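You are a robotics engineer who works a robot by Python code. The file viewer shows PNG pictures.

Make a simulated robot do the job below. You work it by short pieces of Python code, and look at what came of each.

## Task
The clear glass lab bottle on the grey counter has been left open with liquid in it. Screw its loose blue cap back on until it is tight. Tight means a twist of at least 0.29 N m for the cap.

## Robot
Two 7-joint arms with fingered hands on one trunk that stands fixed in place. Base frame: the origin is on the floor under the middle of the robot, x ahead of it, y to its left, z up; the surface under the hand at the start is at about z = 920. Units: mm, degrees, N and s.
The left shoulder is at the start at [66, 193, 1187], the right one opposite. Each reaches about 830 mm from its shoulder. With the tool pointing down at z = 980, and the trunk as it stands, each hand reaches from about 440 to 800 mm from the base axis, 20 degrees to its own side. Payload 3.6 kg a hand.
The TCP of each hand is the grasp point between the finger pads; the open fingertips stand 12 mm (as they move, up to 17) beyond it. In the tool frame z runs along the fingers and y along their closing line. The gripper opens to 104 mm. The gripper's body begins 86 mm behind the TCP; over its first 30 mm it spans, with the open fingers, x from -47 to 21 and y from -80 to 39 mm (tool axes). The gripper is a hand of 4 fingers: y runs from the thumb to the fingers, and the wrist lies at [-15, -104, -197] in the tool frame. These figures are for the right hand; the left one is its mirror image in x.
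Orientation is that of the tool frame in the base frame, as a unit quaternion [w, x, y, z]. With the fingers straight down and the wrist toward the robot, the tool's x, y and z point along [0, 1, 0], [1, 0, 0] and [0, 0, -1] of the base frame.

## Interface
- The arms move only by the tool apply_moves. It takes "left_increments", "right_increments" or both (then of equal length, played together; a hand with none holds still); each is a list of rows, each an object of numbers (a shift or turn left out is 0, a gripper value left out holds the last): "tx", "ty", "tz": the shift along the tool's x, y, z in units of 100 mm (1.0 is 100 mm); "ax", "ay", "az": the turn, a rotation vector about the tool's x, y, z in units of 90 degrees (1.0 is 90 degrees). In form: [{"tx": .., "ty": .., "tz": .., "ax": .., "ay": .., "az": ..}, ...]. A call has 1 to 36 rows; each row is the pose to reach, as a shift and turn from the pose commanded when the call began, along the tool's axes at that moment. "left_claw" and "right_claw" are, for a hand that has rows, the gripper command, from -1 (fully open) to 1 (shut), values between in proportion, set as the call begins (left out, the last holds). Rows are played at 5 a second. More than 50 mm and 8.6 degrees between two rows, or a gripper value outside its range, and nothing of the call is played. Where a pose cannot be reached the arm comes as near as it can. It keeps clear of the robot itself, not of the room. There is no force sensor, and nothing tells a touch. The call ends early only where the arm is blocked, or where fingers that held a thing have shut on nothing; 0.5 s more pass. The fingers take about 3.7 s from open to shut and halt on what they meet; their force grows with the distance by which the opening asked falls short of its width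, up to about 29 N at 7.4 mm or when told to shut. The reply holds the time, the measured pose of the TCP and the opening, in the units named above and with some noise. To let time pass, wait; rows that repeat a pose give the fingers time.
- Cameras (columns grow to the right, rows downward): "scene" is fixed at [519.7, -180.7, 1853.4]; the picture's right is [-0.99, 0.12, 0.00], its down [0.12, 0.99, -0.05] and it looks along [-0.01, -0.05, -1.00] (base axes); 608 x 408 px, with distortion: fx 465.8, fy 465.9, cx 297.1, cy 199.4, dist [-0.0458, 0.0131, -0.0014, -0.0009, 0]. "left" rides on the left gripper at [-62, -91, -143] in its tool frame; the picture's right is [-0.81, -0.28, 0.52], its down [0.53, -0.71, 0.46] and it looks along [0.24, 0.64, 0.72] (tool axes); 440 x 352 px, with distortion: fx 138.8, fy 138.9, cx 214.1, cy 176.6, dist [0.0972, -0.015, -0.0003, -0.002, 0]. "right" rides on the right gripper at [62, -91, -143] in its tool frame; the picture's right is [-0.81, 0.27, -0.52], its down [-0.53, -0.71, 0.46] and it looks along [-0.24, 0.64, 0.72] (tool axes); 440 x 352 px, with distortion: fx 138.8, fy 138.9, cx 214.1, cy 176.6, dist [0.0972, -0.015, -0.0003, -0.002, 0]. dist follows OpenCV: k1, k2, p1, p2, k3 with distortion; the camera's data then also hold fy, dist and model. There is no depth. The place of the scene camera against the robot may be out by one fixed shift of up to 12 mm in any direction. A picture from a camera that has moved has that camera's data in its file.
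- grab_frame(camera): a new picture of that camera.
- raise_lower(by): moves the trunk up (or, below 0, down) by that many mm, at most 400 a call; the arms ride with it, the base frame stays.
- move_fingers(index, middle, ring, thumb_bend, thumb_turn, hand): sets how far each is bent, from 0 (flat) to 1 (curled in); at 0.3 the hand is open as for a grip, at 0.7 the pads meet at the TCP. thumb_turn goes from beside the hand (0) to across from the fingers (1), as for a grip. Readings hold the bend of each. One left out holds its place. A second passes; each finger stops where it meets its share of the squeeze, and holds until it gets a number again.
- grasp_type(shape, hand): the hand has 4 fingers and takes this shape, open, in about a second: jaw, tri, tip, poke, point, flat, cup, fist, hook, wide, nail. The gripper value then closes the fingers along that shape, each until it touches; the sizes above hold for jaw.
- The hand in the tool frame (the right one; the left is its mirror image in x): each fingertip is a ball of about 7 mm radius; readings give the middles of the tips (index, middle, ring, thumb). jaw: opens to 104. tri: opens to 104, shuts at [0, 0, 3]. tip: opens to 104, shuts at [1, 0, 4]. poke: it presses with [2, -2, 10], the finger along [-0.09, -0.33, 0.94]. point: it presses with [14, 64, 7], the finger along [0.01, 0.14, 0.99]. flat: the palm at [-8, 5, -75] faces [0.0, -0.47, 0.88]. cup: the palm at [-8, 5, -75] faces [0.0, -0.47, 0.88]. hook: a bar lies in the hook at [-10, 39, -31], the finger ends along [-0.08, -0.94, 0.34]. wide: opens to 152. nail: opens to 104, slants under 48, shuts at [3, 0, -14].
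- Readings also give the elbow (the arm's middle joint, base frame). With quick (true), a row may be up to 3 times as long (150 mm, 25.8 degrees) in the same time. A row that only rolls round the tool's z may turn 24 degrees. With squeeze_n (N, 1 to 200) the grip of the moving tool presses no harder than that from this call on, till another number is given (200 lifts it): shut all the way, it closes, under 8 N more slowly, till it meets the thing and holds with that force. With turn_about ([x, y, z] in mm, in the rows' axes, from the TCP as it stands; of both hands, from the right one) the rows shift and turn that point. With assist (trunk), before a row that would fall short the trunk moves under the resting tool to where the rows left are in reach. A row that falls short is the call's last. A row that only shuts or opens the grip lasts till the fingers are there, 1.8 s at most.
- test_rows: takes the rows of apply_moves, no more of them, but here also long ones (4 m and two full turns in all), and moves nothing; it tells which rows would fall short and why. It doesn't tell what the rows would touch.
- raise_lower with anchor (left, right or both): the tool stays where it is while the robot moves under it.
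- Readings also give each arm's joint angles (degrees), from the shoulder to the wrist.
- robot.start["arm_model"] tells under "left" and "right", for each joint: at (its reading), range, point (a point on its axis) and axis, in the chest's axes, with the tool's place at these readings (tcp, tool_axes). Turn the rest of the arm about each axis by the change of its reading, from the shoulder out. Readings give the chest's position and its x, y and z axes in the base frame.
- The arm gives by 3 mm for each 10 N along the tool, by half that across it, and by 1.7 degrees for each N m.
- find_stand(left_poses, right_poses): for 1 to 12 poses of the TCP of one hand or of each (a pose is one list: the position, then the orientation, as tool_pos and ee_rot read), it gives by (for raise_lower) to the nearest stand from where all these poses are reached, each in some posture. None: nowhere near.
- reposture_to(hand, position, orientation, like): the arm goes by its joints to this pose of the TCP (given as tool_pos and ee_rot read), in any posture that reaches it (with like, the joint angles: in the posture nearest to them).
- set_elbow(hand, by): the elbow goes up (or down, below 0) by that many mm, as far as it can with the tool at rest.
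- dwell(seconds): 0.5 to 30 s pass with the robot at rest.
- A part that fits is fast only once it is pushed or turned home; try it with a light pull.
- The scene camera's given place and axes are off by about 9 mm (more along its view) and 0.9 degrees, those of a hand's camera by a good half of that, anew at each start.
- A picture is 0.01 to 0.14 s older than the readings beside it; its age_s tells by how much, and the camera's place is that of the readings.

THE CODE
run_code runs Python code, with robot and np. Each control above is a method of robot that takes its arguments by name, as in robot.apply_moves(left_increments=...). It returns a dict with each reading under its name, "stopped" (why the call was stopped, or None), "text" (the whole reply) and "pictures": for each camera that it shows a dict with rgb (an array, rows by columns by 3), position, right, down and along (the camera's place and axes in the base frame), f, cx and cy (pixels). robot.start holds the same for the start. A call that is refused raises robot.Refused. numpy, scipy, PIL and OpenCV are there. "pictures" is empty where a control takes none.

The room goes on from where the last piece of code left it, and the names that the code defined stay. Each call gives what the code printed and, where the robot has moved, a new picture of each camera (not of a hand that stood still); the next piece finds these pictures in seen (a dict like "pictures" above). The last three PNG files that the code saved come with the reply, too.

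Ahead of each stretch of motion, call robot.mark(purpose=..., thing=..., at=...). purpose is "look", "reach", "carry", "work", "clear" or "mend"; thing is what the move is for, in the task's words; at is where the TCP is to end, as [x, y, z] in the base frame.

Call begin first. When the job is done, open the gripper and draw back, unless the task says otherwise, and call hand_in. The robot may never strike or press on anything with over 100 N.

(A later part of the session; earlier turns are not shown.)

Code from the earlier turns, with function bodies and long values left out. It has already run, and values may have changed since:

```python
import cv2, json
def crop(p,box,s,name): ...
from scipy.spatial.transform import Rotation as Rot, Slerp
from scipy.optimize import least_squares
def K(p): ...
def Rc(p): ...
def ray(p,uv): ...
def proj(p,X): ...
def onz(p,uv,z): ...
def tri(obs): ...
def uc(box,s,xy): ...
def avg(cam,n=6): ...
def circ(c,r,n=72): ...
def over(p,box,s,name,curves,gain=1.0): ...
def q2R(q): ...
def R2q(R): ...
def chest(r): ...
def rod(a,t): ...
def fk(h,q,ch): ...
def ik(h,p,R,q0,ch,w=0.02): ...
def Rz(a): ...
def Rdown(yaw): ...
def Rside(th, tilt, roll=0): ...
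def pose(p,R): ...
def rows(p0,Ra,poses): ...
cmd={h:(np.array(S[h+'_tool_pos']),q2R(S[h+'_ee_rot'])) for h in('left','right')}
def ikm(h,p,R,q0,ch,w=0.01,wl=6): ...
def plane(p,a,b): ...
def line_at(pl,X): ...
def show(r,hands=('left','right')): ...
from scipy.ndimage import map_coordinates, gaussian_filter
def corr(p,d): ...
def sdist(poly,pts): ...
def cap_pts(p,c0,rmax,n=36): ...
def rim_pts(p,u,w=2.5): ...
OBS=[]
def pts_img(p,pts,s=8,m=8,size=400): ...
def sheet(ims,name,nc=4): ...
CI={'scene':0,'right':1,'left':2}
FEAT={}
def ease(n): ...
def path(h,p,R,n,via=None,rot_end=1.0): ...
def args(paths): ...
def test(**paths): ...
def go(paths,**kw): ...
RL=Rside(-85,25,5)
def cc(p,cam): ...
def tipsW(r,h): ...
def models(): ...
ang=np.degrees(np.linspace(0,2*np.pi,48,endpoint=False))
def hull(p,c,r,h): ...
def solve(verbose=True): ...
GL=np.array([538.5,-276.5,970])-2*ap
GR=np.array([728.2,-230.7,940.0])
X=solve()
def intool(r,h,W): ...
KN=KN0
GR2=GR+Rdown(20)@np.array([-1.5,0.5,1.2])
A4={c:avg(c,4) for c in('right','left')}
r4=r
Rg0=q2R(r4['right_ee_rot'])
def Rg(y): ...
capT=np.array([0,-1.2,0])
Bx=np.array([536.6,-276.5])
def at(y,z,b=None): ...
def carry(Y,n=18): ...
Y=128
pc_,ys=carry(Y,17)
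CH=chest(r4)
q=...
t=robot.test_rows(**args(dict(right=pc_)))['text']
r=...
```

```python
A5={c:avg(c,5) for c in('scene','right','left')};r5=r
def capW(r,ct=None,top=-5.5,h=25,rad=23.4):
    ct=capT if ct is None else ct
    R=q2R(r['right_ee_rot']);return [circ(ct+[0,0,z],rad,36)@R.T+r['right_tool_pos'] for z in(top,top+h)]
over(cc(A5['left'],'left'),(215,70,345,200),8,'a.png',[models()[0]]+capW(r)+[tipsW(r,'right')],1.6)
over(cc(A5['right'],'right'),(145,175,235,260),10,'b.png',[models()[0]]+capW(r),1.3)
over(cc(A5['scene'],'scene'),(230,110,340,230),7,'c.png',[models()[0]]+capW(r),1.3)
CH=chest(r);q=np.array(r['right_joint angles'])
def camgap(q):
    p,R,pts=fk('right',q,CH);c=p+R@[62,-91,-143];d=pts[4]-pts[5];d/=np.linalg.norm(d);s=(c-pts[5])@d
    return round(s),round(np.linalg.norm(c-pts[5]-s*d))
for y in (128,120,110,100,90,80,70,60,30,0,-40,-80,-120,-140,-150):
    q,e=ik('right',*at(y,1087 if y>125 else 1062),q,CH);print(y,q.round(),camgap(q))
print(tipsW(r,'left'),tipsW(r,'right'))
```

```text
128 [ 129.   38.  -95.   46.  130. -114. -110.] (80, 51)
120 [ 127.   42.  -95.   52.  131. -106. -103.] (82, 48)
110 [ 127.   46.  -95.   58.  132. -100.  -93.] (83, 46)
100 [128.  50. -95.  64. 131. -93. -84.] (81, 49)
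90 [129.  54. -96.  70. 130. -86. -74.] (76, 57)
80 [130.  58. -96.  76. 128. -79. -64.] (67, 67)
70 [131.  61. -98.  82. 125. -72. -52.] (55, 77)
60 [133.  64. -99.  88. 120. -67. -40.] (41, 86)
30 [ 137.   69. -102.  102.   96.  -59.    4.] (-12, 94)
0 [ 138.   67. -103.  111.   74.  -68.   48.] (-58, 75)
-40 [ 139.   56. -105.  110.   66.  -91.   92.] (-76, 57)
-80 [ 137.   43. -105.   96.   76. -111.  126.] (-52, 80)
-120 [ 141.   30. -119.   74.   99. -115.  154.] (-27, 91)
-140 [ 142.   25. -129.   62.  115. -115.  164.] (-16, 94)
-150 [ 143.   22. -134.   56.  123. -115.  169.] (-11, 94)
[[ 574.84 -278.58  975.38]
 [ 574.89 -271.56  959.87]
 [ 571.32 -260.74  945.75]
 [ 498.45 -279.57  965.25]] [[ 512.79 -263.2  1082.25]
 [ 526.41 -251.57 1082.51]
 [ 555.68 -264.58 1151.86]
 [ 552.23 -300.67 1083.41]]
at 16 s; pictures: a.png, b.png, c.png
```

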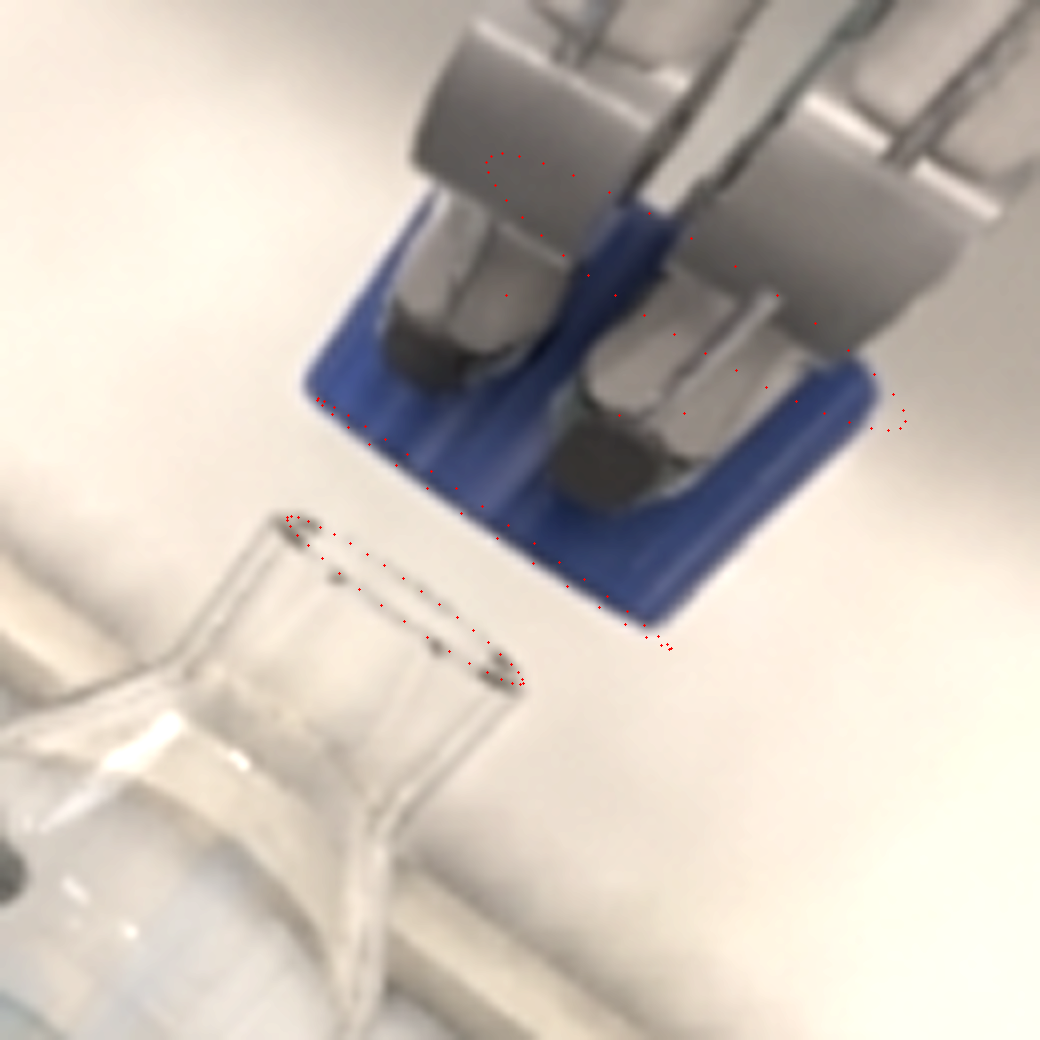

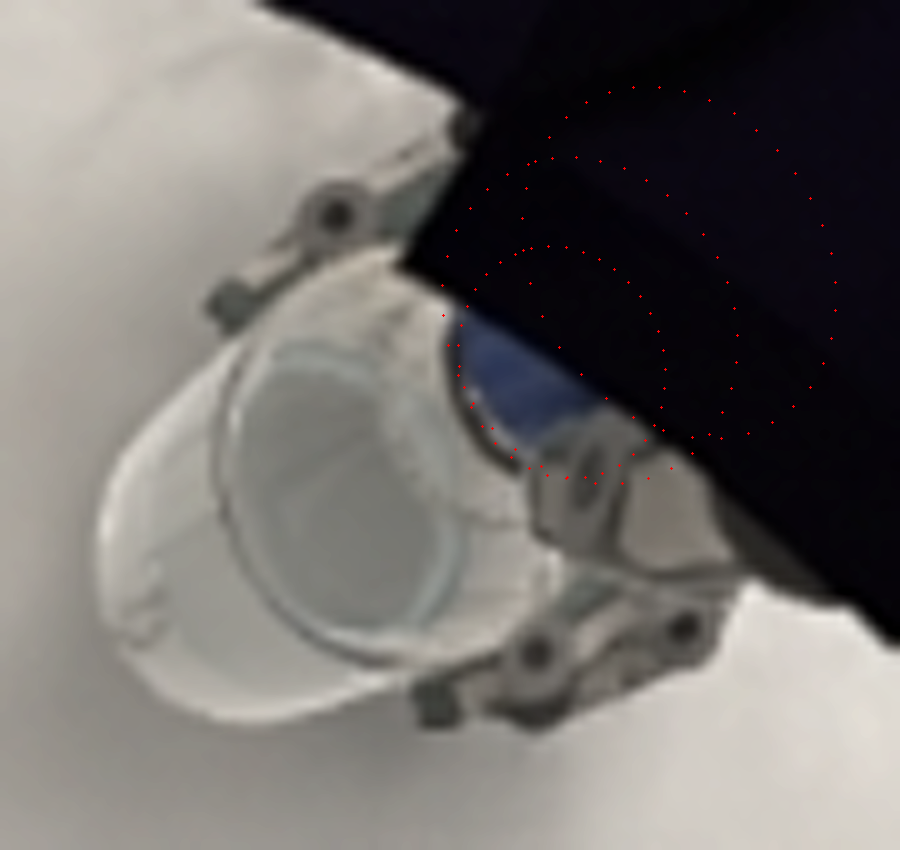

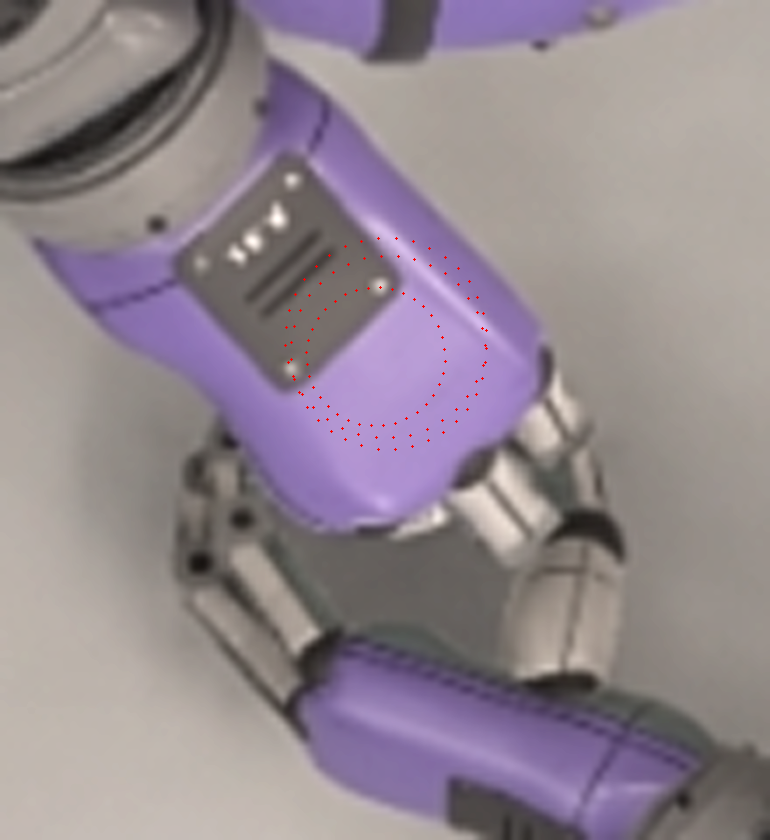

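```python
pL,pR=A5['left'],A5['right']
def edge_pts(p,segs,box,s,n=6):
    im=p['rgb'].astype(float).mean(2);out=[]
    for a,b in segs:
        a,b=uc(box,s,a),uc(box,s,b);e=(b-a)/np.linalg.norm(b-a);nn=np.array([e[1],-e[0]])
        for k in np.linspace(0,1,n):
            t=np.arange(-2.5,2.51,.05);xy=a+(b-a)*k+np.outer(t,nn);v=map_coordinates(im,xy.T[::-1],order=3)
            out.append(xy[np.argmax(np.abs(np.gradient(v)))])
    return np.array(out)
capL=edge_pts(pL,[((320,355),(425,205)),((330,415),(620,615)),((685,605),(860,430))],(215,70),8)
u=proj(cc(pL,'left'),circ(X[18:21],X[21],36))+[-0.7,0.3];rimL=rim_pts(pL,u,1.3)
rimL=np.r_[rimL,[uc((215,70),8,xy) for xy in[(283,521),(520,683)]]]
rimR=np.array([uc((145,175),10,xy) for xy in[(455,325),(452,350),(455,380),(466,410),(485,440),(510,462)]])
capR=np.array([uc((145,175),10,xy) for xy in[(464,335),(467,362),(480,395),(500,422),(522,443)]])
cap4=cap_pts(A4['right'],uc((170,150),9,(350,470)),30,48)[(ang>128)&(ang<300)]
sheet([pts_img(pL,capL,size=450),pts_img(pL,rimL,size=450,m=4),pts_img(pR,np.r_[rimR,capR],size=450,m=4),pts_img(A4['right'],cap4,size=450)],'a.png',2)
def cyl(p,c,R,rad,h):
    W=np.r_[circ([0,0,0],rad,72),circ([0,0,h],rad,72)]@R.T+c;u=proj(p,W)
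    return u[cv2.convexHull(u.astype(np.float32),returnPoints=False)[:,0]]
def solve2(useKN):
    names=list(FEAT);N=len(X)
    x0=np.r_[X,X[18:21],0,-1.5,-5,0,0,np.zeros(6),38.5,np.zeros(3)]
    def f(x):
        d=x[:18].reshape(3,6);res=[d[0]/[8,8,12,.6,.6,.6],d[1]/[3.5,3.5,5,.35,.35,.35],d[2]/[3.5,3.5,5,.35,.35,.35]]
        for kind,cam,p,pts in OBS:
            pc=corr(p,d[CI[cam]])
            res.append(sdist(hull(pc,x[18:21],x[21],0.001) if kind=='rim' else hull(pc,x[22:25],x[25],x[26]),pts)/1.2)
        for i,k in enumerate(names):
            for cam,p,uv in FEAT[k]: res.append((proj(corr(p,d[CI[cam]]),x[27+3*i:30+3*i])[0]-uv)/0.5)
        if useKN:
            for cam,p,W,uv,sg in KN: res.append((proj(corr(p,d[CI[cam]]),W)[0]-uv)/sg/1.5)
        b=x[N:N+3];ct=x[N+3:N+6];tl=x[N+6:N+8];e=x[N+8:N+14];rb=x[N+14];sl=x[N+15:N+18]
        Rt=Rot.from_rotvec(np.radians(np.r_[tl,0])).as_matrix()
        res+=[(b-x[18:21])/[1.5,1.5,.3],(ct[:2]-[-0.2,-2.0])/[1.5,1.0],tl/3,e/0.6,sl/1.0]
        cL=corr(pL,d[2]);cL['position']=cL['position']+e[:3];cR=corr(pR,d[1]);cR['position']=cR['position']+e[3:]
        R5=q2R(r5['right_ee_rot']);c5=R5@ct+r5['right_tool_pos']+e[3:];R4=q2R(r4['right_ee_rot'])
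        res+=[sdist(cyl(cL,c5,R5@Rt,x[25],x[26]),capL)/.6,sdist(cyl(cR,c5,R5@Rt,x[25],x[26]),capR)/.8,
              sdist(cyl(corr(A4['right'],d[1]),R4@(ct+sl)+r4['right_tool_pos'],R4,x[25],x[26]),cap4)/1.0,
              sdist(hull(cL,b,x[21],0),rimL)/.6,sdist(hull(cR,b,x[21],0),rimR)/.6,
              (np.linalg.norm((tipsW(r5,'left')+e[:3]-b)[:,:2],axis=1)-rb)/1.0]
        f.out=(b,c5+R5@Rt@[0,0,x[26]],(R5@Rt)[:,2],ct,tl,e,rb,sl)
        return np.concatenate(res)
    s=least_squares(f,x0,loss='soft_l1',max_nfev=25);f(s.x)
    print(s.x[:18].reshape(3,6),s.x[18:27],s.cost);print('rim,capbottom,axis,ct,tilt,e,rb,sl',*f.out);print('cap-rim',f.out[1]-f.out[0])
    return s.x
Xa=solve2(True);Xb=solve2(False)
```

```text
[[-0.63  2.76  4.33 -0.45 -0.36 -0.36]
 [ 3.73  0.18 -6.57 -0.27  0.1   0.24]
 [-4.24  1.72  1.38  0.06  0.57 -0.51]] [ 538.04 -278.14 1056.42   16.95  730.97 -233.77  942.89   23.55   25.01] 26.04895798543401
rim,capbottom,axis,ct,tilt,e,rb,sl [ 537.71 -278.63 1056.37] [ 535.85 -275.82 1068.7 ] [ 0.01  0.   -1.  ] [-1.08 -0.77 -6.97] [0.14 0.38] [ 0.26 -0.44  0.19 -0.2   0.62  0.03] 38.11274129433736 [0.71 0.04 0.02]
cap-rim [-1.86  2.8  12.33]
[[-0.87  2.46  0.89 -0.47 -0.32 -0.36]
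 [ 4.84 -1.1  -8.56 -0.25  0.11  0.22]
 [-1.81 -0.21 -0.79  0.09  0.2  -0.48]] [ 537.78 -277.99 1059.48   16.9   730.68 -233.51  946.01   23.57   24.82] 20.99257724743471
rim,capbottom,axis,ct,tilt,e,rb,sl [ 537.57 -278.83 1059.42] [ 535.53 -275.94 1071.79] [ 0.01  0.01 -1.  ] [-0.66 -0.91 -9.82] [-0.05  0.28] [ 0.26 -0.46  0.15 -0.22  0.8   0.08] 38.231388279641145 [ 0.62 -0.    0.03]
cap-rim [-2.04  2.88 12.37]
at 16 s; pictures: a.png
```

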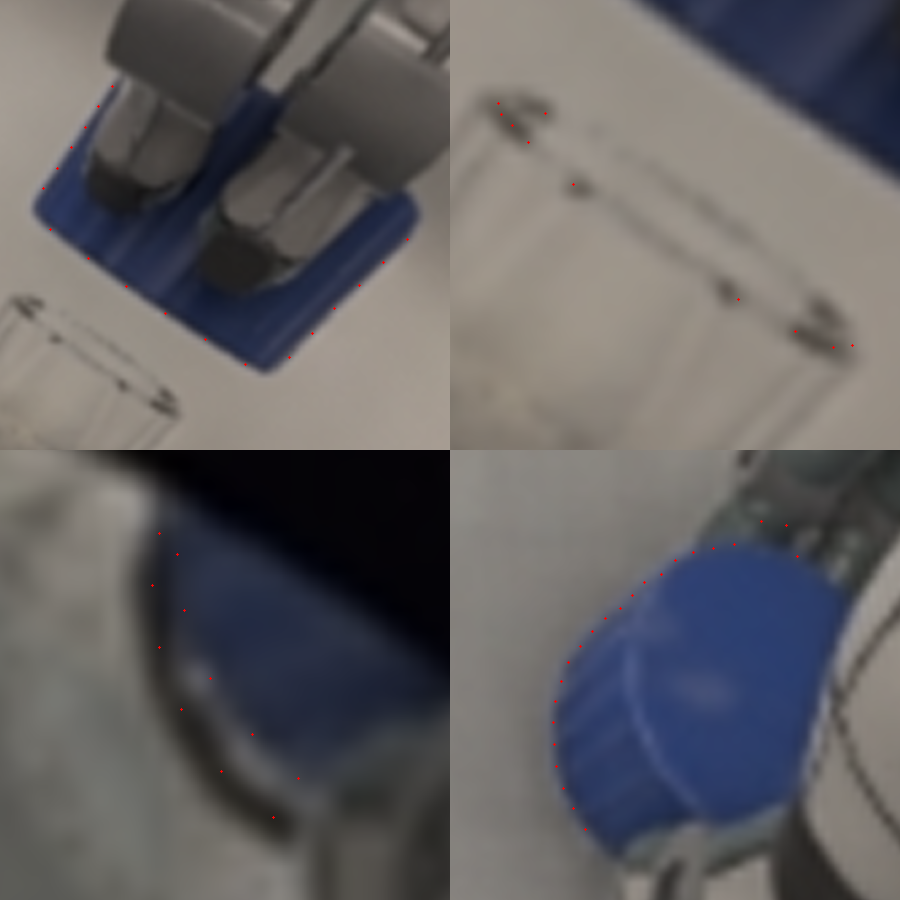

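```python
X=Xa[:len(X)].copy()
rimW=np.array([537.7,-278.6,1056.4]);camL=cc(A5['left'],'left');camL['position']=camL['position']+[0.26,-0.44,0.19]
def look(name='a.png',n=4,cb=None):
    p=avg('left',n);c=dict(camL);c['rgb']=p['rgb']
    cur=[circ(rimW,16.95,36)]+([] if cb is None else [circ(cb,23.55,36),circ(np.array(cb)+[0,0,25],23.55,36)])
    over(c,(200,80,330,210),8,name,cur,1.6);return c
p0,Ra=cmd['right']
ps=[(p0+[1.0,-1.5,-3],Ra),(p0+[1.6,-2.3,-7],Ra),(p0+[1.6,-2.3,-10.5],Ra),(p0+[1.6,-2.3,-14],Ra),(p0+[1.6,-2.3,-17],Ra)]
robot.mark(purpose='carry',thing='blue cap',at=[537,-278.5,1058])
r=go(dict(right=ps));r6=r
L6=look(cb=[537.5,-278.2,1051.7])
```

```text
t 17.4 stopped None chest [47.9, 0.7, 1195.0]
right [537.0, -277.2, 1070.0] dpos [-0.46  0.65 -0.99] drot [ 0.54 -0.25 -0.23] open 35.0
   tips [[7.8, 24.0, 3.4], [-8.8, 24.7, 4.3], [-24.9, -3.6, -64.8], [1.0, -29.9, 3.3]] bend [0.57, 0.57, 1.0, 0.55, 1.0]
   q [126.7, 38.6, -94.2, 46.9, 129.2, -112.5, -110.5] elbow [325.3, -365.0, 1232.1]
["right joints allow a turn about the tool's z of: [290.0, -10.0]"]
at 17 s; pictures: scene, right, a.png
```

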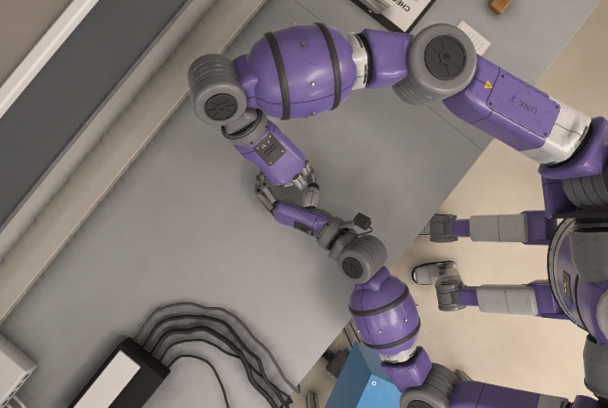

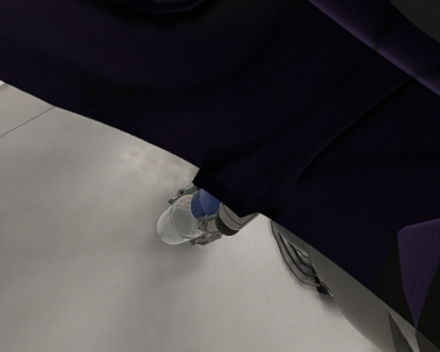

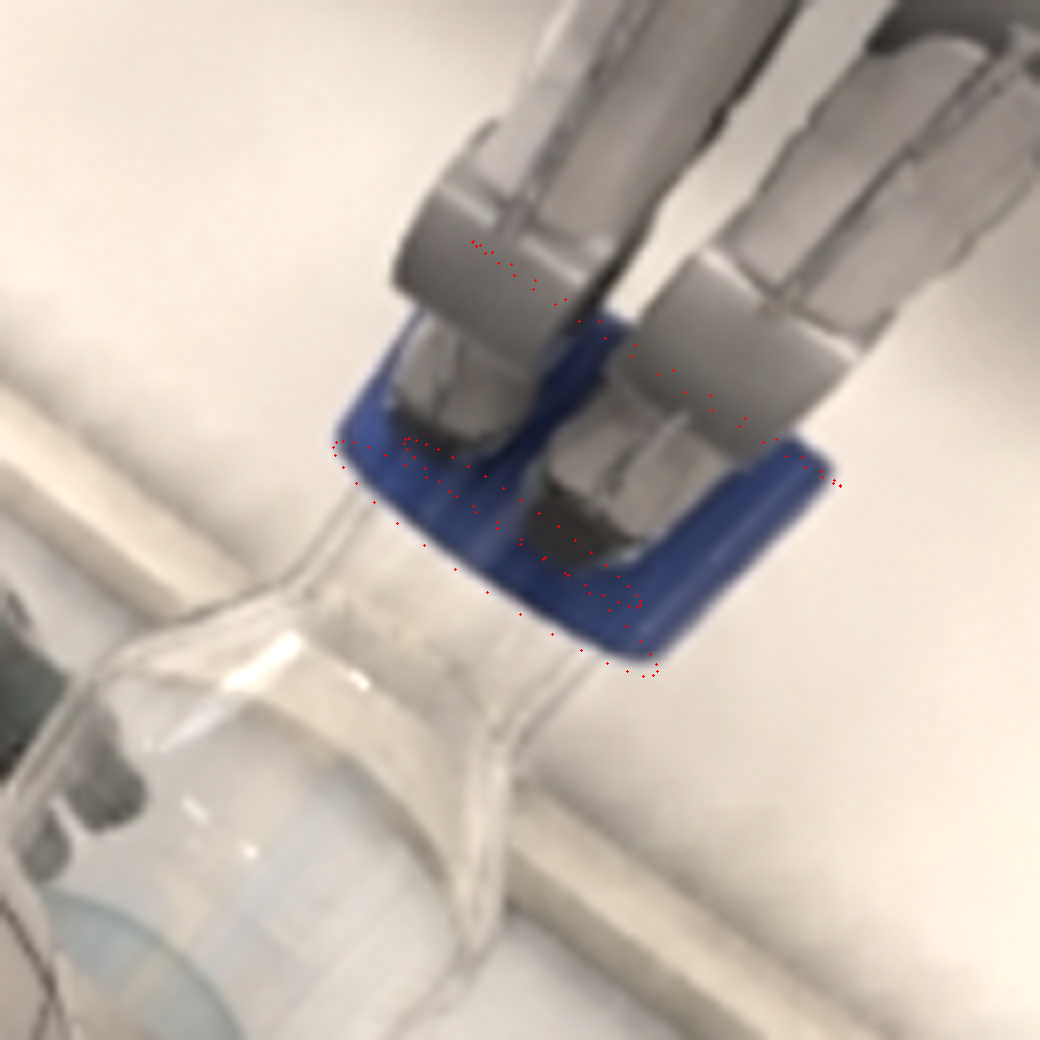

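```python
VD=(rimW-camL['position'])*[1,1,0];VD/=np.linalg.norm(VD);LAT=np.cross([0,0,1],VD)
def fitcap(c,zb,draw=None):
    x=np.array([0,0,zb,0.]);im=c['rgb'].astype(float);g=im.mean(2);bl=im[...,2]-im[...,0]
    def poly(x): return cyl(c,np.r_[(rimW+x[0]*VD+x[1]*LAT)[:2],x[2]],rod(VD,np.radians(x[3])),23.55,25)
    for it,w in enumerate((5,2.5,2)):
        u=poly(x);u=np.r_[u,u[:1]];L=np.r_[0,np.cumsum(np.linalg.norm(np.diff(u,axis=0),axis=1))];s=np.arange(0,L[-1],1.5)
        v=np.c_[np.interp(s,L,u[:,0]),np.interp(s,L,u[:,1])];pts=[]
        for i in range(len(v)):
            e=v[(i+1)%len(v)]-v[i-1];nn=np.array([e[1],-e[0]])/np.linalg.norm(e);nn*=np.sign(nn@(v[i]-v.mean(0)))
            t=np.arange(-w,w+.01,.05);xy=v[i]+np.outer(t,nn);j=np.argmax(np.gradient(map_coordinates(g,xy.T[::-1],order=3)))
            a,b=xy[j]-2*nn,xy[j]+2*nn;S_=lambda I,q:map_coordinates(I,[[q[1]],[q[0]]],order=1)[0]
            if S_(bl,a)>15 and S_(g,b)>115: pts.append(xy[j])
        pts=np.array(pts);s_=least_squares(lambda x:sdist(poly(x),pts),x,loss='soft_l1',f_scale=.3,diff_step=None);x=s_.x
    print('cap depth,lat,zbottom,tilt',x,'n',len(pts),'rms',np.sqrt(np.mean(s_.fun**2)).round(2));return x
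c5=dict(camL);c5['rgb']=A5['left']['rgb']
fitcap(c5,1068.7);fitcap(L6,1052);print(VD,LAT)
crop(seen['right'],(145,170,245,260),9,'b.png')
```

```text
cap depth,lat,zbottom,tilt [  -3.04    0.66 1068.6     0.44] n 78 rms 0.2
cap depth,lat,zbottom,tilt [  -0.52    0.95 1052.57   -0.19] n 69 rms 0.21
[ 0.7  -0.71 -0.  ] [ 0.71  0.7  -0.  ]
at 17 s; pictures: b.png
```

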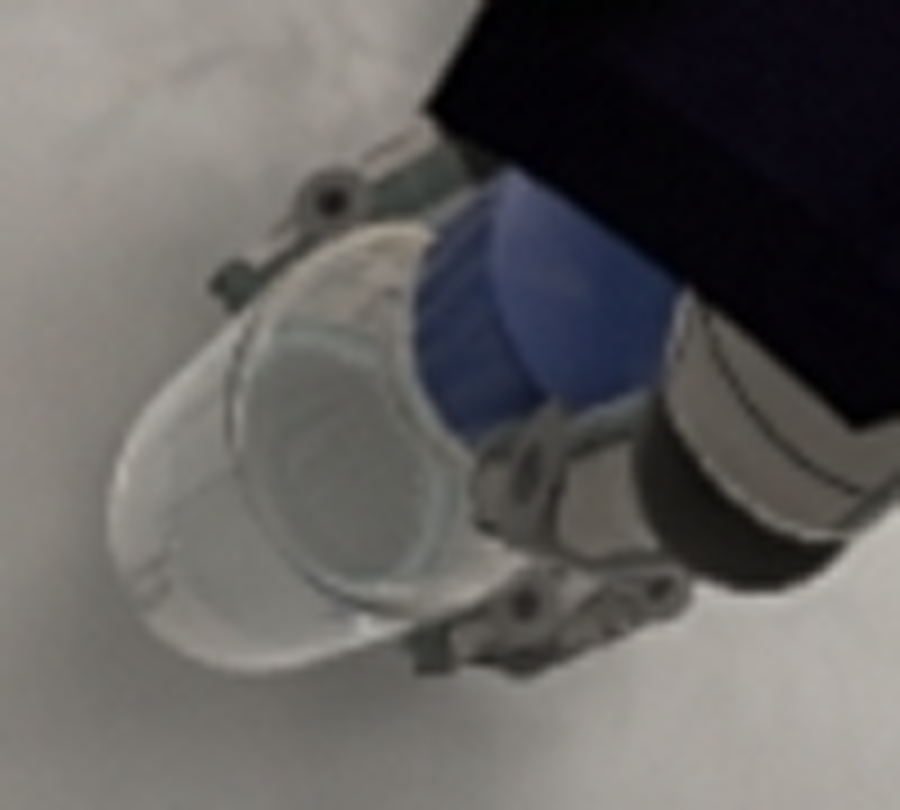

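```python
p0,Ra=cmd['right']
r=go(dict(right=[(p0+[-.35,-.9,-2.5],Ra),(p0+[-.35,-.9,-5],Ra),(p0+[-.35,-.9,-7.5],Ra)]))
L7=look(cb=[537.7,-278.6,1045]);x=fitcap(L7,1046);show(r,['left'])
```

```text
t 18.3 stopped None chest [48.0, 0.7, 1195.0]
right [536.5, -279.0, 1062.8] dpos [-0.61 -0.25 -0.69] drot [ 0.54 -0.25 -0.23] open 34.8
   tips [[7.8, 24.0, 3.4], [-8.8, 24.7, 4.3], [-24.9, -3.6, -64.8], [1.0, -29.9, 3.3]] bend [0.57, 0.57, 1.0, 0.55, 1.0]
   q [125.9, 39.2, -94.0, 47.9, 128.9, -111.7, -110.7] elbow [324.5, -369.1, 1228.7]
["right joints allow a turn about the tool's z of: [280.0, -30.0]"]
cap depth,lat,zbottom,tilt [  -0.18    0.29 1044.51    0.9 ] n 65 rms 0.2
t 18.3 stopped None chest [48.0, 0.7, 1195.0]
left [536.4, -274.6, 968.5] dpos [-1.93 -0.09 -1.5 ] drot [0.18 0.04 0.18] open 57.4
   tips [[-4.8, 38.4, 3.6], [10.8, 38.0, 4.1], [26.9, 33.2, -0.3], [0.1, -37.4, 2.5]] bend [0.46, 0.46, 0.5, 0.52, 1.0]
   q [77.7, 1.3, -71.5, 85.2, 4.0, -38.5, 117.2] elbow [314.7, 173.0, 998.9]
at 18 s; pictures: scene, right, a.png
```

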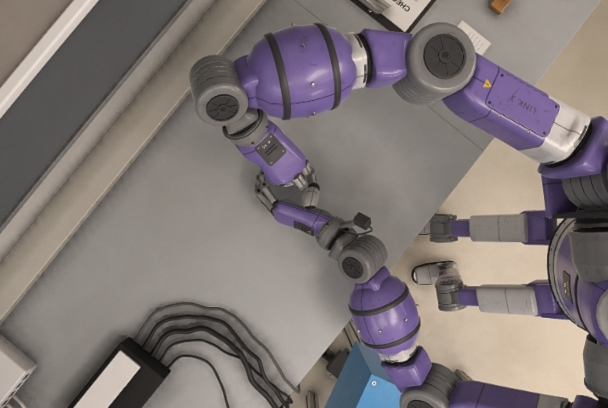

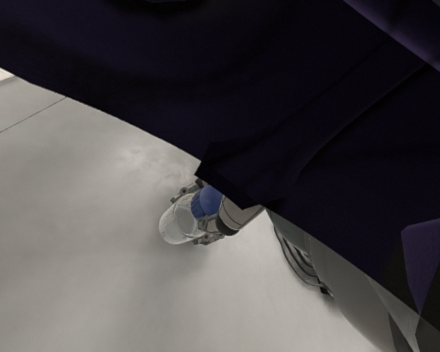

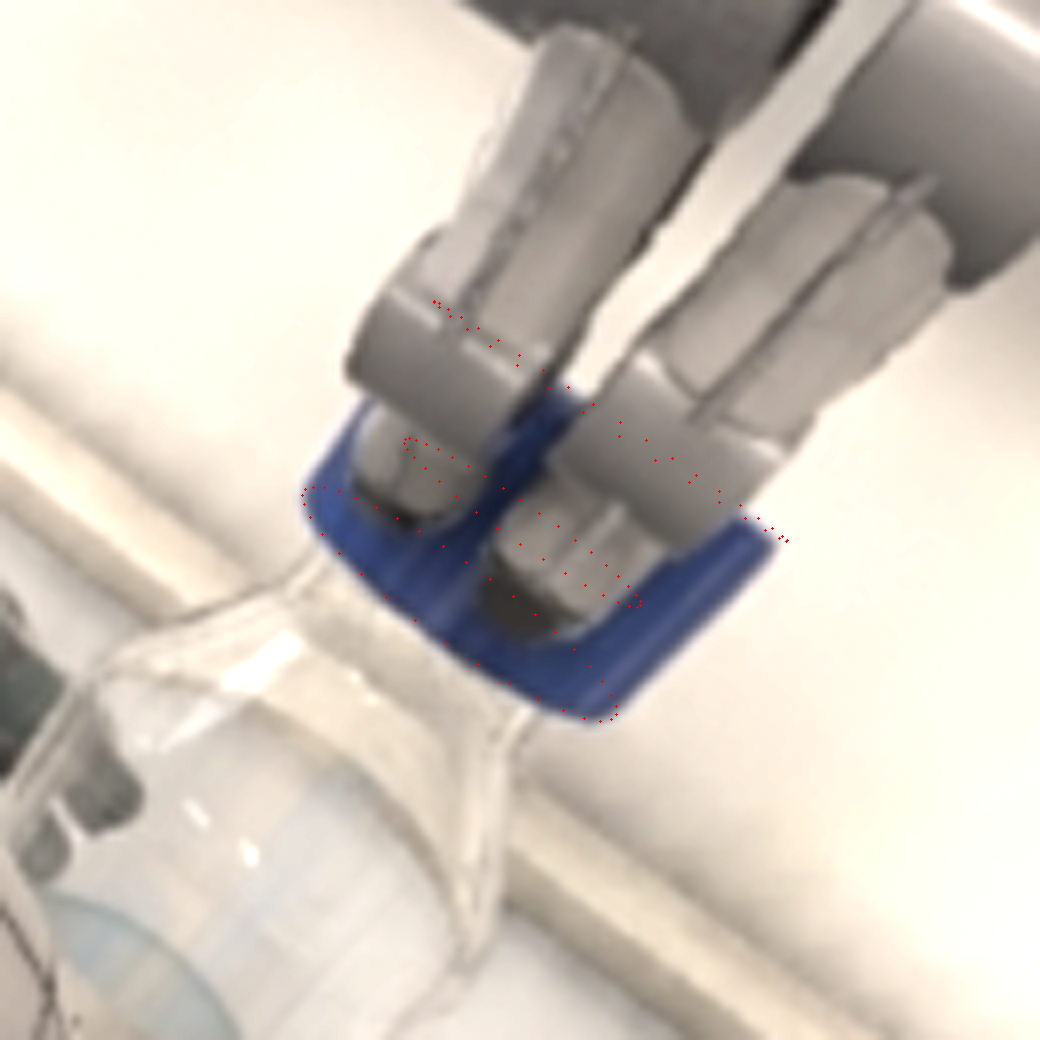

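```python
p0,Ra=cmd['right']
r=go(dict(right=[(p0+[0,0,-2.2],Ra),(p0+[0,0,-4.4],Ra),(p0+[0,0,-6.5],Ra)]))
L8=look(cb=[537.7,-278.6,1038]);x=fitcap(L8,1040);show(r,['left']);crop(L8,(150,130,300,270),7,'b.png')
```

```text
t 19.2 stopped None chest [47.7, 0.9, 1195.3]
right [536.9, -277.4, 1058.4] dpos [-0.21  1.35  1.41] drot [ 0.58 -0.36 -0.34] open 34.6
   tips [[7.8, 24.0, 3.4], [-8.8, 24.7, 4.3], [-24.9, -3.6, -64.8], [-0.4, -29.8, 3.3]] bend [0.57, 0.57, 1.0, 0.55, 1.0]
   q [126.7, 39.4, -97.1, 48.3, 130.8, -110.3, -111.5] elbow [322.1, -366.4, 1229.9]
["right joints allow a turn about the tool's z of: [280.0, -40.0]"]
cap depth,lat,zbottom,tilt [   0.13    0.69 1040.58    0.46] n 50 rms 0.22
t 19.2 stopped None chest [47.7, 0.9, 1195.3]
left [536.3, -274.6, 968.5] dpos [-2.03 -0.09 -1.5 ] drot [0.18 0.04 0.18] open 57.3
   tips [[-4.8, 38.4, 3.6], [10.8, 38.0, 4.1], [26.9, 33.2, -0.3], [0.1, -37.4, 2.5]] bend [0.46, 0.46, 0.5, 0.52, 1.0]
   q [77.6, 1.3, -71.5, 85.1, 4.0, -38.4, 117.3] elbow [314.7, 173.0, 998.9]
at 19 s; pictures: scene, right, a.png, b.png
```

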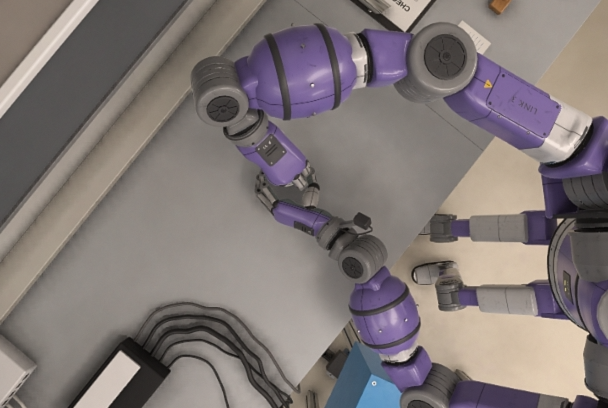

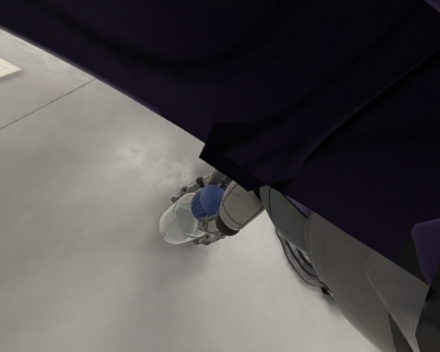

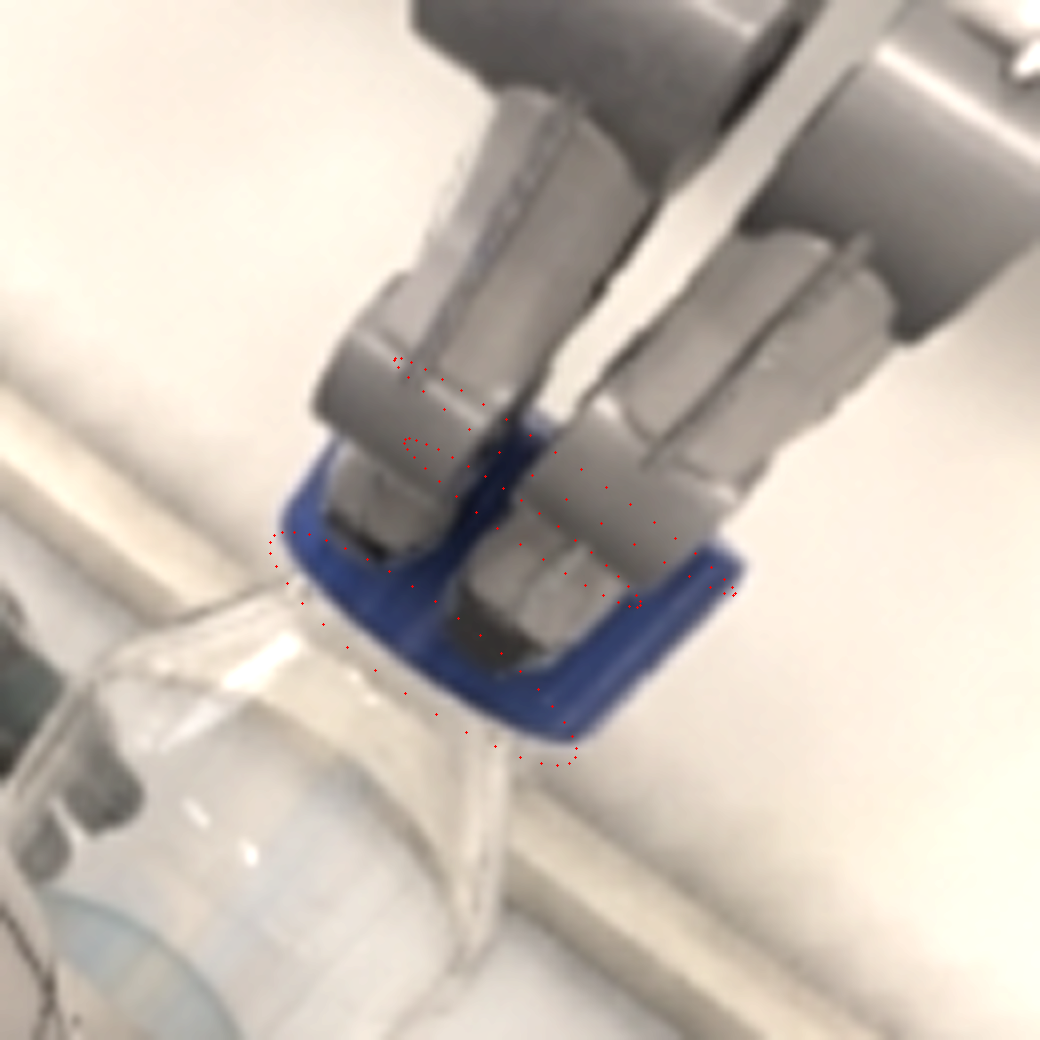

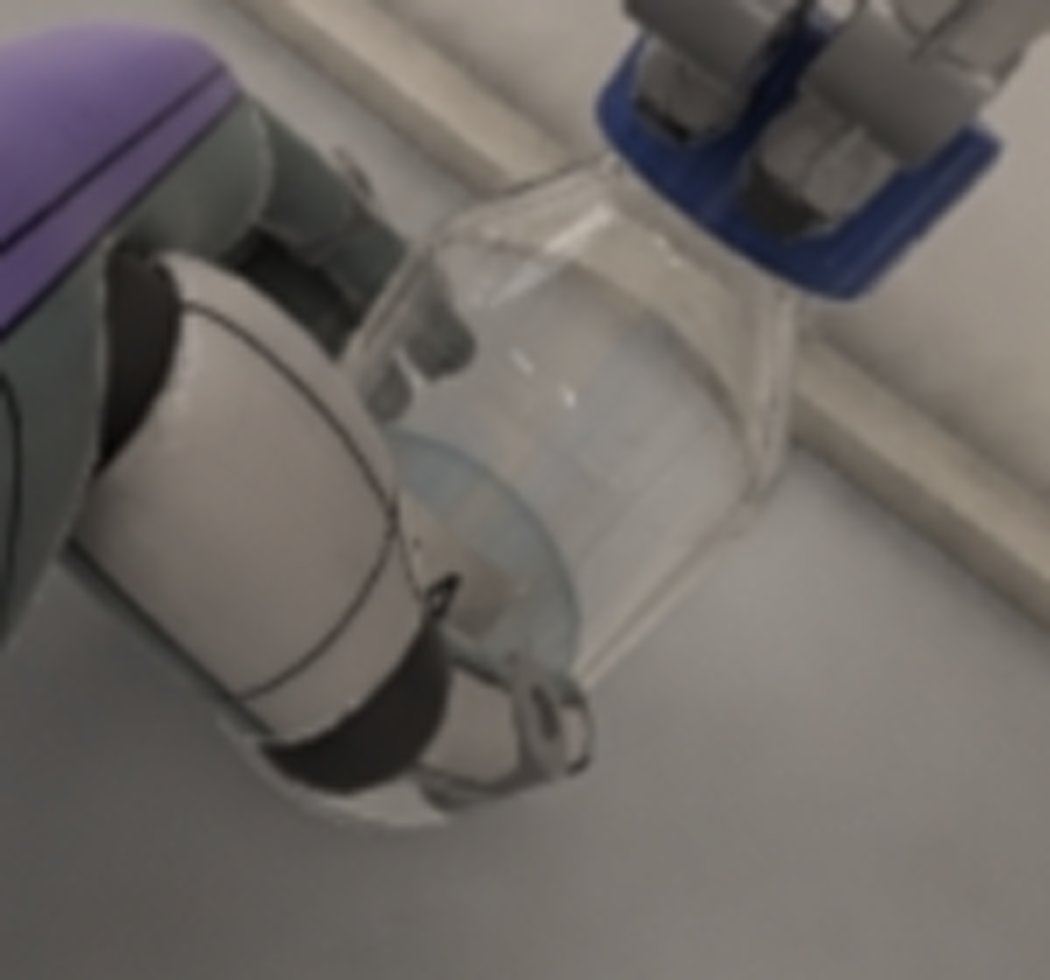

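```python
cmd['right']=(cmd['right'][0],Rot.from_rotvec(np.radians([0.43,-0.27,0])).as_matrix()@cmd['right'][1])
capT=np.array([-0.6,-1.2,0])
def turn(deg,dz,shift=(0,0),step=8.2):
    p0,Ra=cmd['right'];c=p0+Ra@capT;n=int(np.ceil(abs(deg)/step));out=[]
    for k in np.arange(1,n+1)/n:
        R=Rz(-deg*k)@Ra;out.append((c+np.r_[shift,dz]*k-R@capT,R))
    return out
def yaw(r): R=q2R(r['right_ee_rot']);return np.degrees(np.arctan2(R[1,1],R[0,1]))
R8=avg('right',4)
robot.mark(purpose='work',thing='blue cap',at=[537,-278.5,1055])
r=go(dict(right=turn(114,-1.0,(-.2,-.3))));print(yaw(r))
L9=look(cb=[537.7,-278.6,1040.6]);x=fitcap(L9,1040);show(r,['left'])
R9=avg('right',4)
def cr(p,box=(150,160,250,260),s=6,g=1.4):
    x0,y0,x1,y1=box;return np.clip(cv2.resize(np.ascontiguousarray(p['rgb'][y0:y1,x0:x1]),None,fx=s,fy=s,interpolation=cv2.INTER_CUBIC)*g,0,255).astype(np.uint8)
sheet([cr(A4['right']),cr(R9)],'b.png',2)
```

```text
t 22.4 stopped None chest [47.7, 0.8, 1194.9]
right [539.9, -278.8, 1057.6] dpos [ 0.76 -0.04  1.61] drot [-0.12 -0.04 -0.07] open 35.9
   tips [[7.8, 24.0, 3.4], [-8.1, 24.3, 3.5], [-24.9, -3.6, -64.8], [0.9, -30.0, 3.2]] bend [0.57, 0.58, 1.0, 0.55, 1.0]
   q [141.8, 68.2, -108.4, 107.9, 82.8, -59.2, 28.7] elbow [197.7, -471.9, 1237.4]
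["right joints allow a turn about the tool's z of: [170.0, -130.0]"]
13.967987806445285
cap depth,lat,zbottom,tilt [  -1.39    0.59 1039.68    0.59] n 64 rms 0.56
t 22.4 stopped None chest [47.7, 0.8, 1194.9]
left [536.0, -274.6, 968.5] dpos [-2.33 -0.09 -1.5 ] drot [0.07 0.06 0.06] open 56.9
   tips [[-4.8, 38.4, 3.6], [10.8, 38.0, 4.1], [26.9, 33.2, -0.3], [0.1, -37.4, 2.5]] bend [0.46, 0.46, 0.5, 0.53, 1.0]
   q [77.8, 1.3, -71.5, 85.2, 4.2, -38.4, 117.2] elbow [314.5, 170.9, 998.1]
at 22 s; pictures: scene, right, a.png, b.png
```

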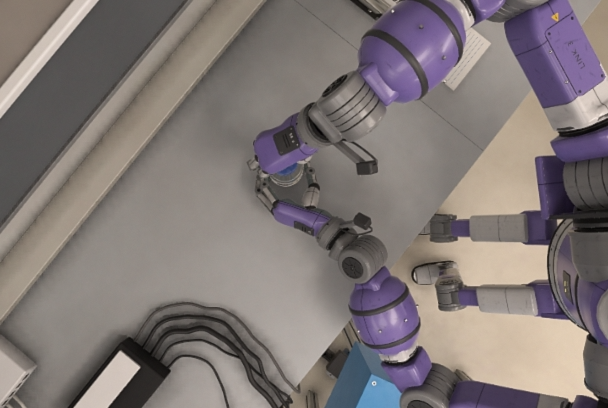

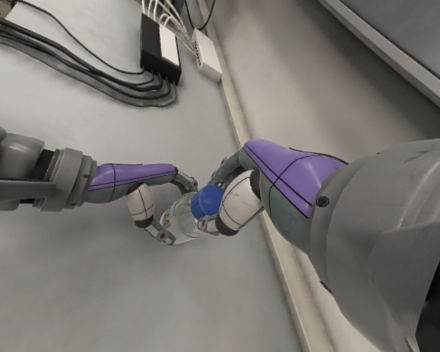

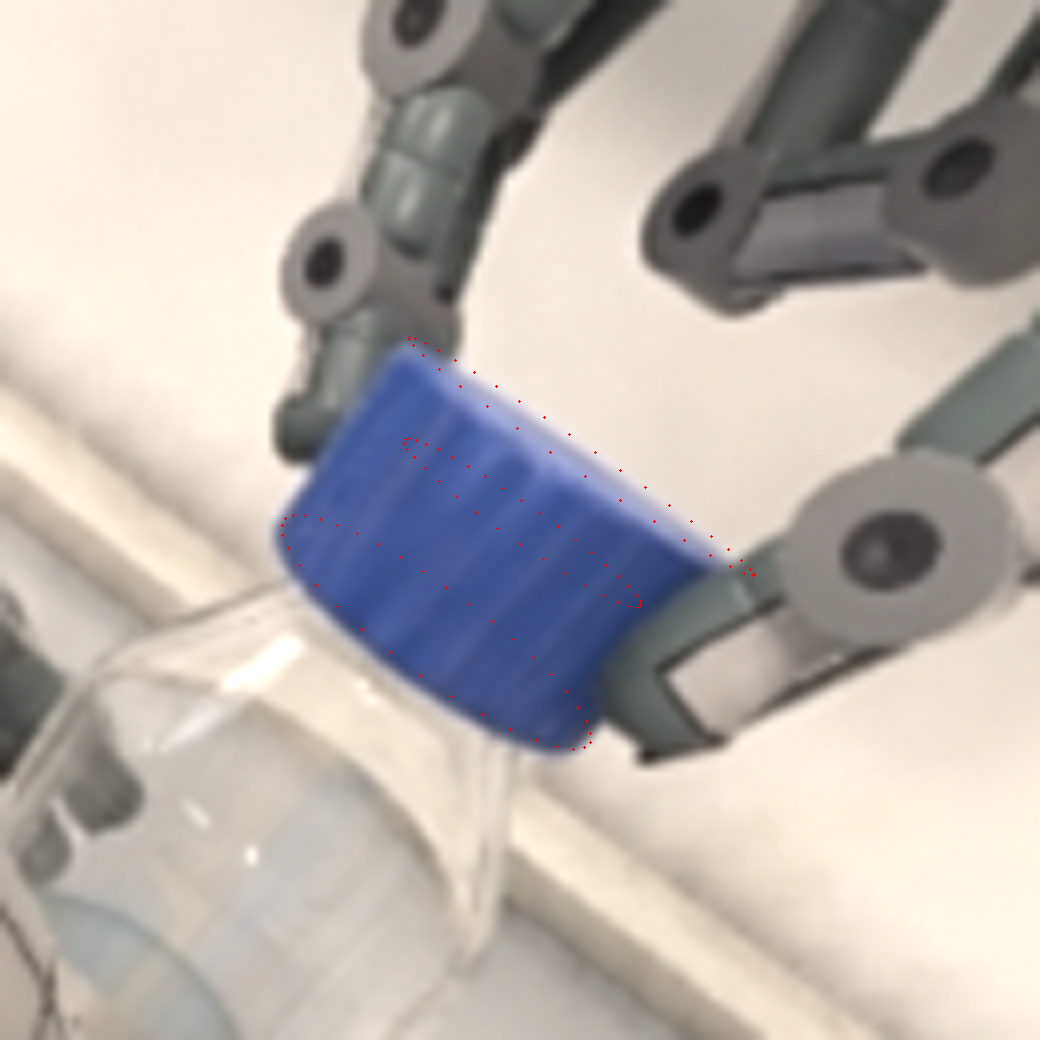

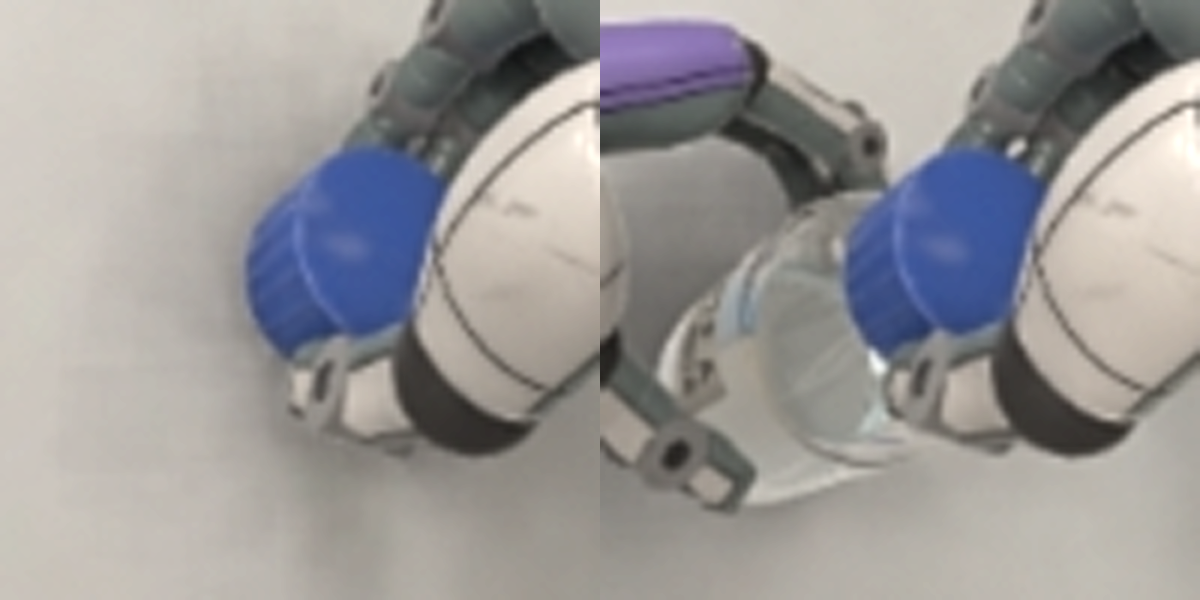

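```python
ps=turn(160,-1.3,(0,0))
t=robot.test_rows(**args(dict(right=ps)))['text'];print(t)
if t.startswith('every row'):
    robot.mark(purpose='work',thing='blue cap',at=[537,-278.5,1055])
    r=go(dict(right=ps));print(yaw(r))
    L10=look(cb=[537.7,-278.6,1040.6]);x=fitcap(L10,1039);show(r,['left'])
    R10=avg('right',4);sheet([cr(R9),cr(R10)],'b.png',2)
```

```text
every row is in reach
right fingertips at the last pose, as now bent (base frame): [[522.0, -301.0, 1050.0], [513.0, -288.0, 1051.0], [527.0, -258.0, 1119.0], [563.0, -265.0, 1051.0]]
t 26.8 stopped None chest [47.8, 1.6, 1197.4]
right [537.5, -279.8, 1055.9] dpos [0.04 1.   1.21] drot [-0.26 -0.09  0.01] open 35.4
   tips [[9.0, 23.9, 3.5], [-8.9, 23.6, 2.6], [-24.9, -3.6, -64.8], [0.2, -29.8, 3.2]] bend [0.57, 0.58, 1.0, 0.55, 1.0]
   q [140.7, 23.7, -130.4, 57.5, 117.9, -115.2, 167.2] elbow [342.5, -298.8, 1290.1]
["right joints allow a turn about the tool's z of: [10.0, -290.0]"]
-145.94960750537373
cap depth,lat,zbottom,tilt [  -0.36    0.73 1038.1    -0.24] n 73 rms 0.26
t 26.8 stopped None chest [47.8, 1.6, 1197.4]
left [536.5, -274.4, 968.4] dpos [-1.83  0.11 -1.6 ] drot [0.07 0.06 0.06] open 57.5
   tips [[-6.1, 39.5, 4.1], [10.8, 38.0, 4.1], [27.9, 33.5, -0.2], [-1.1, -38.2, 3.3]] bend [0.46, 0.46, 0.5, 0.52, 0.99]
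   q [77.6, 1.3, -71.5, 85.0, 4.1, -38.2, 117.2] elbow [316.0, 175.4, 999.3]
at 27 s; pictures: scene, right, a.png, b.png
```

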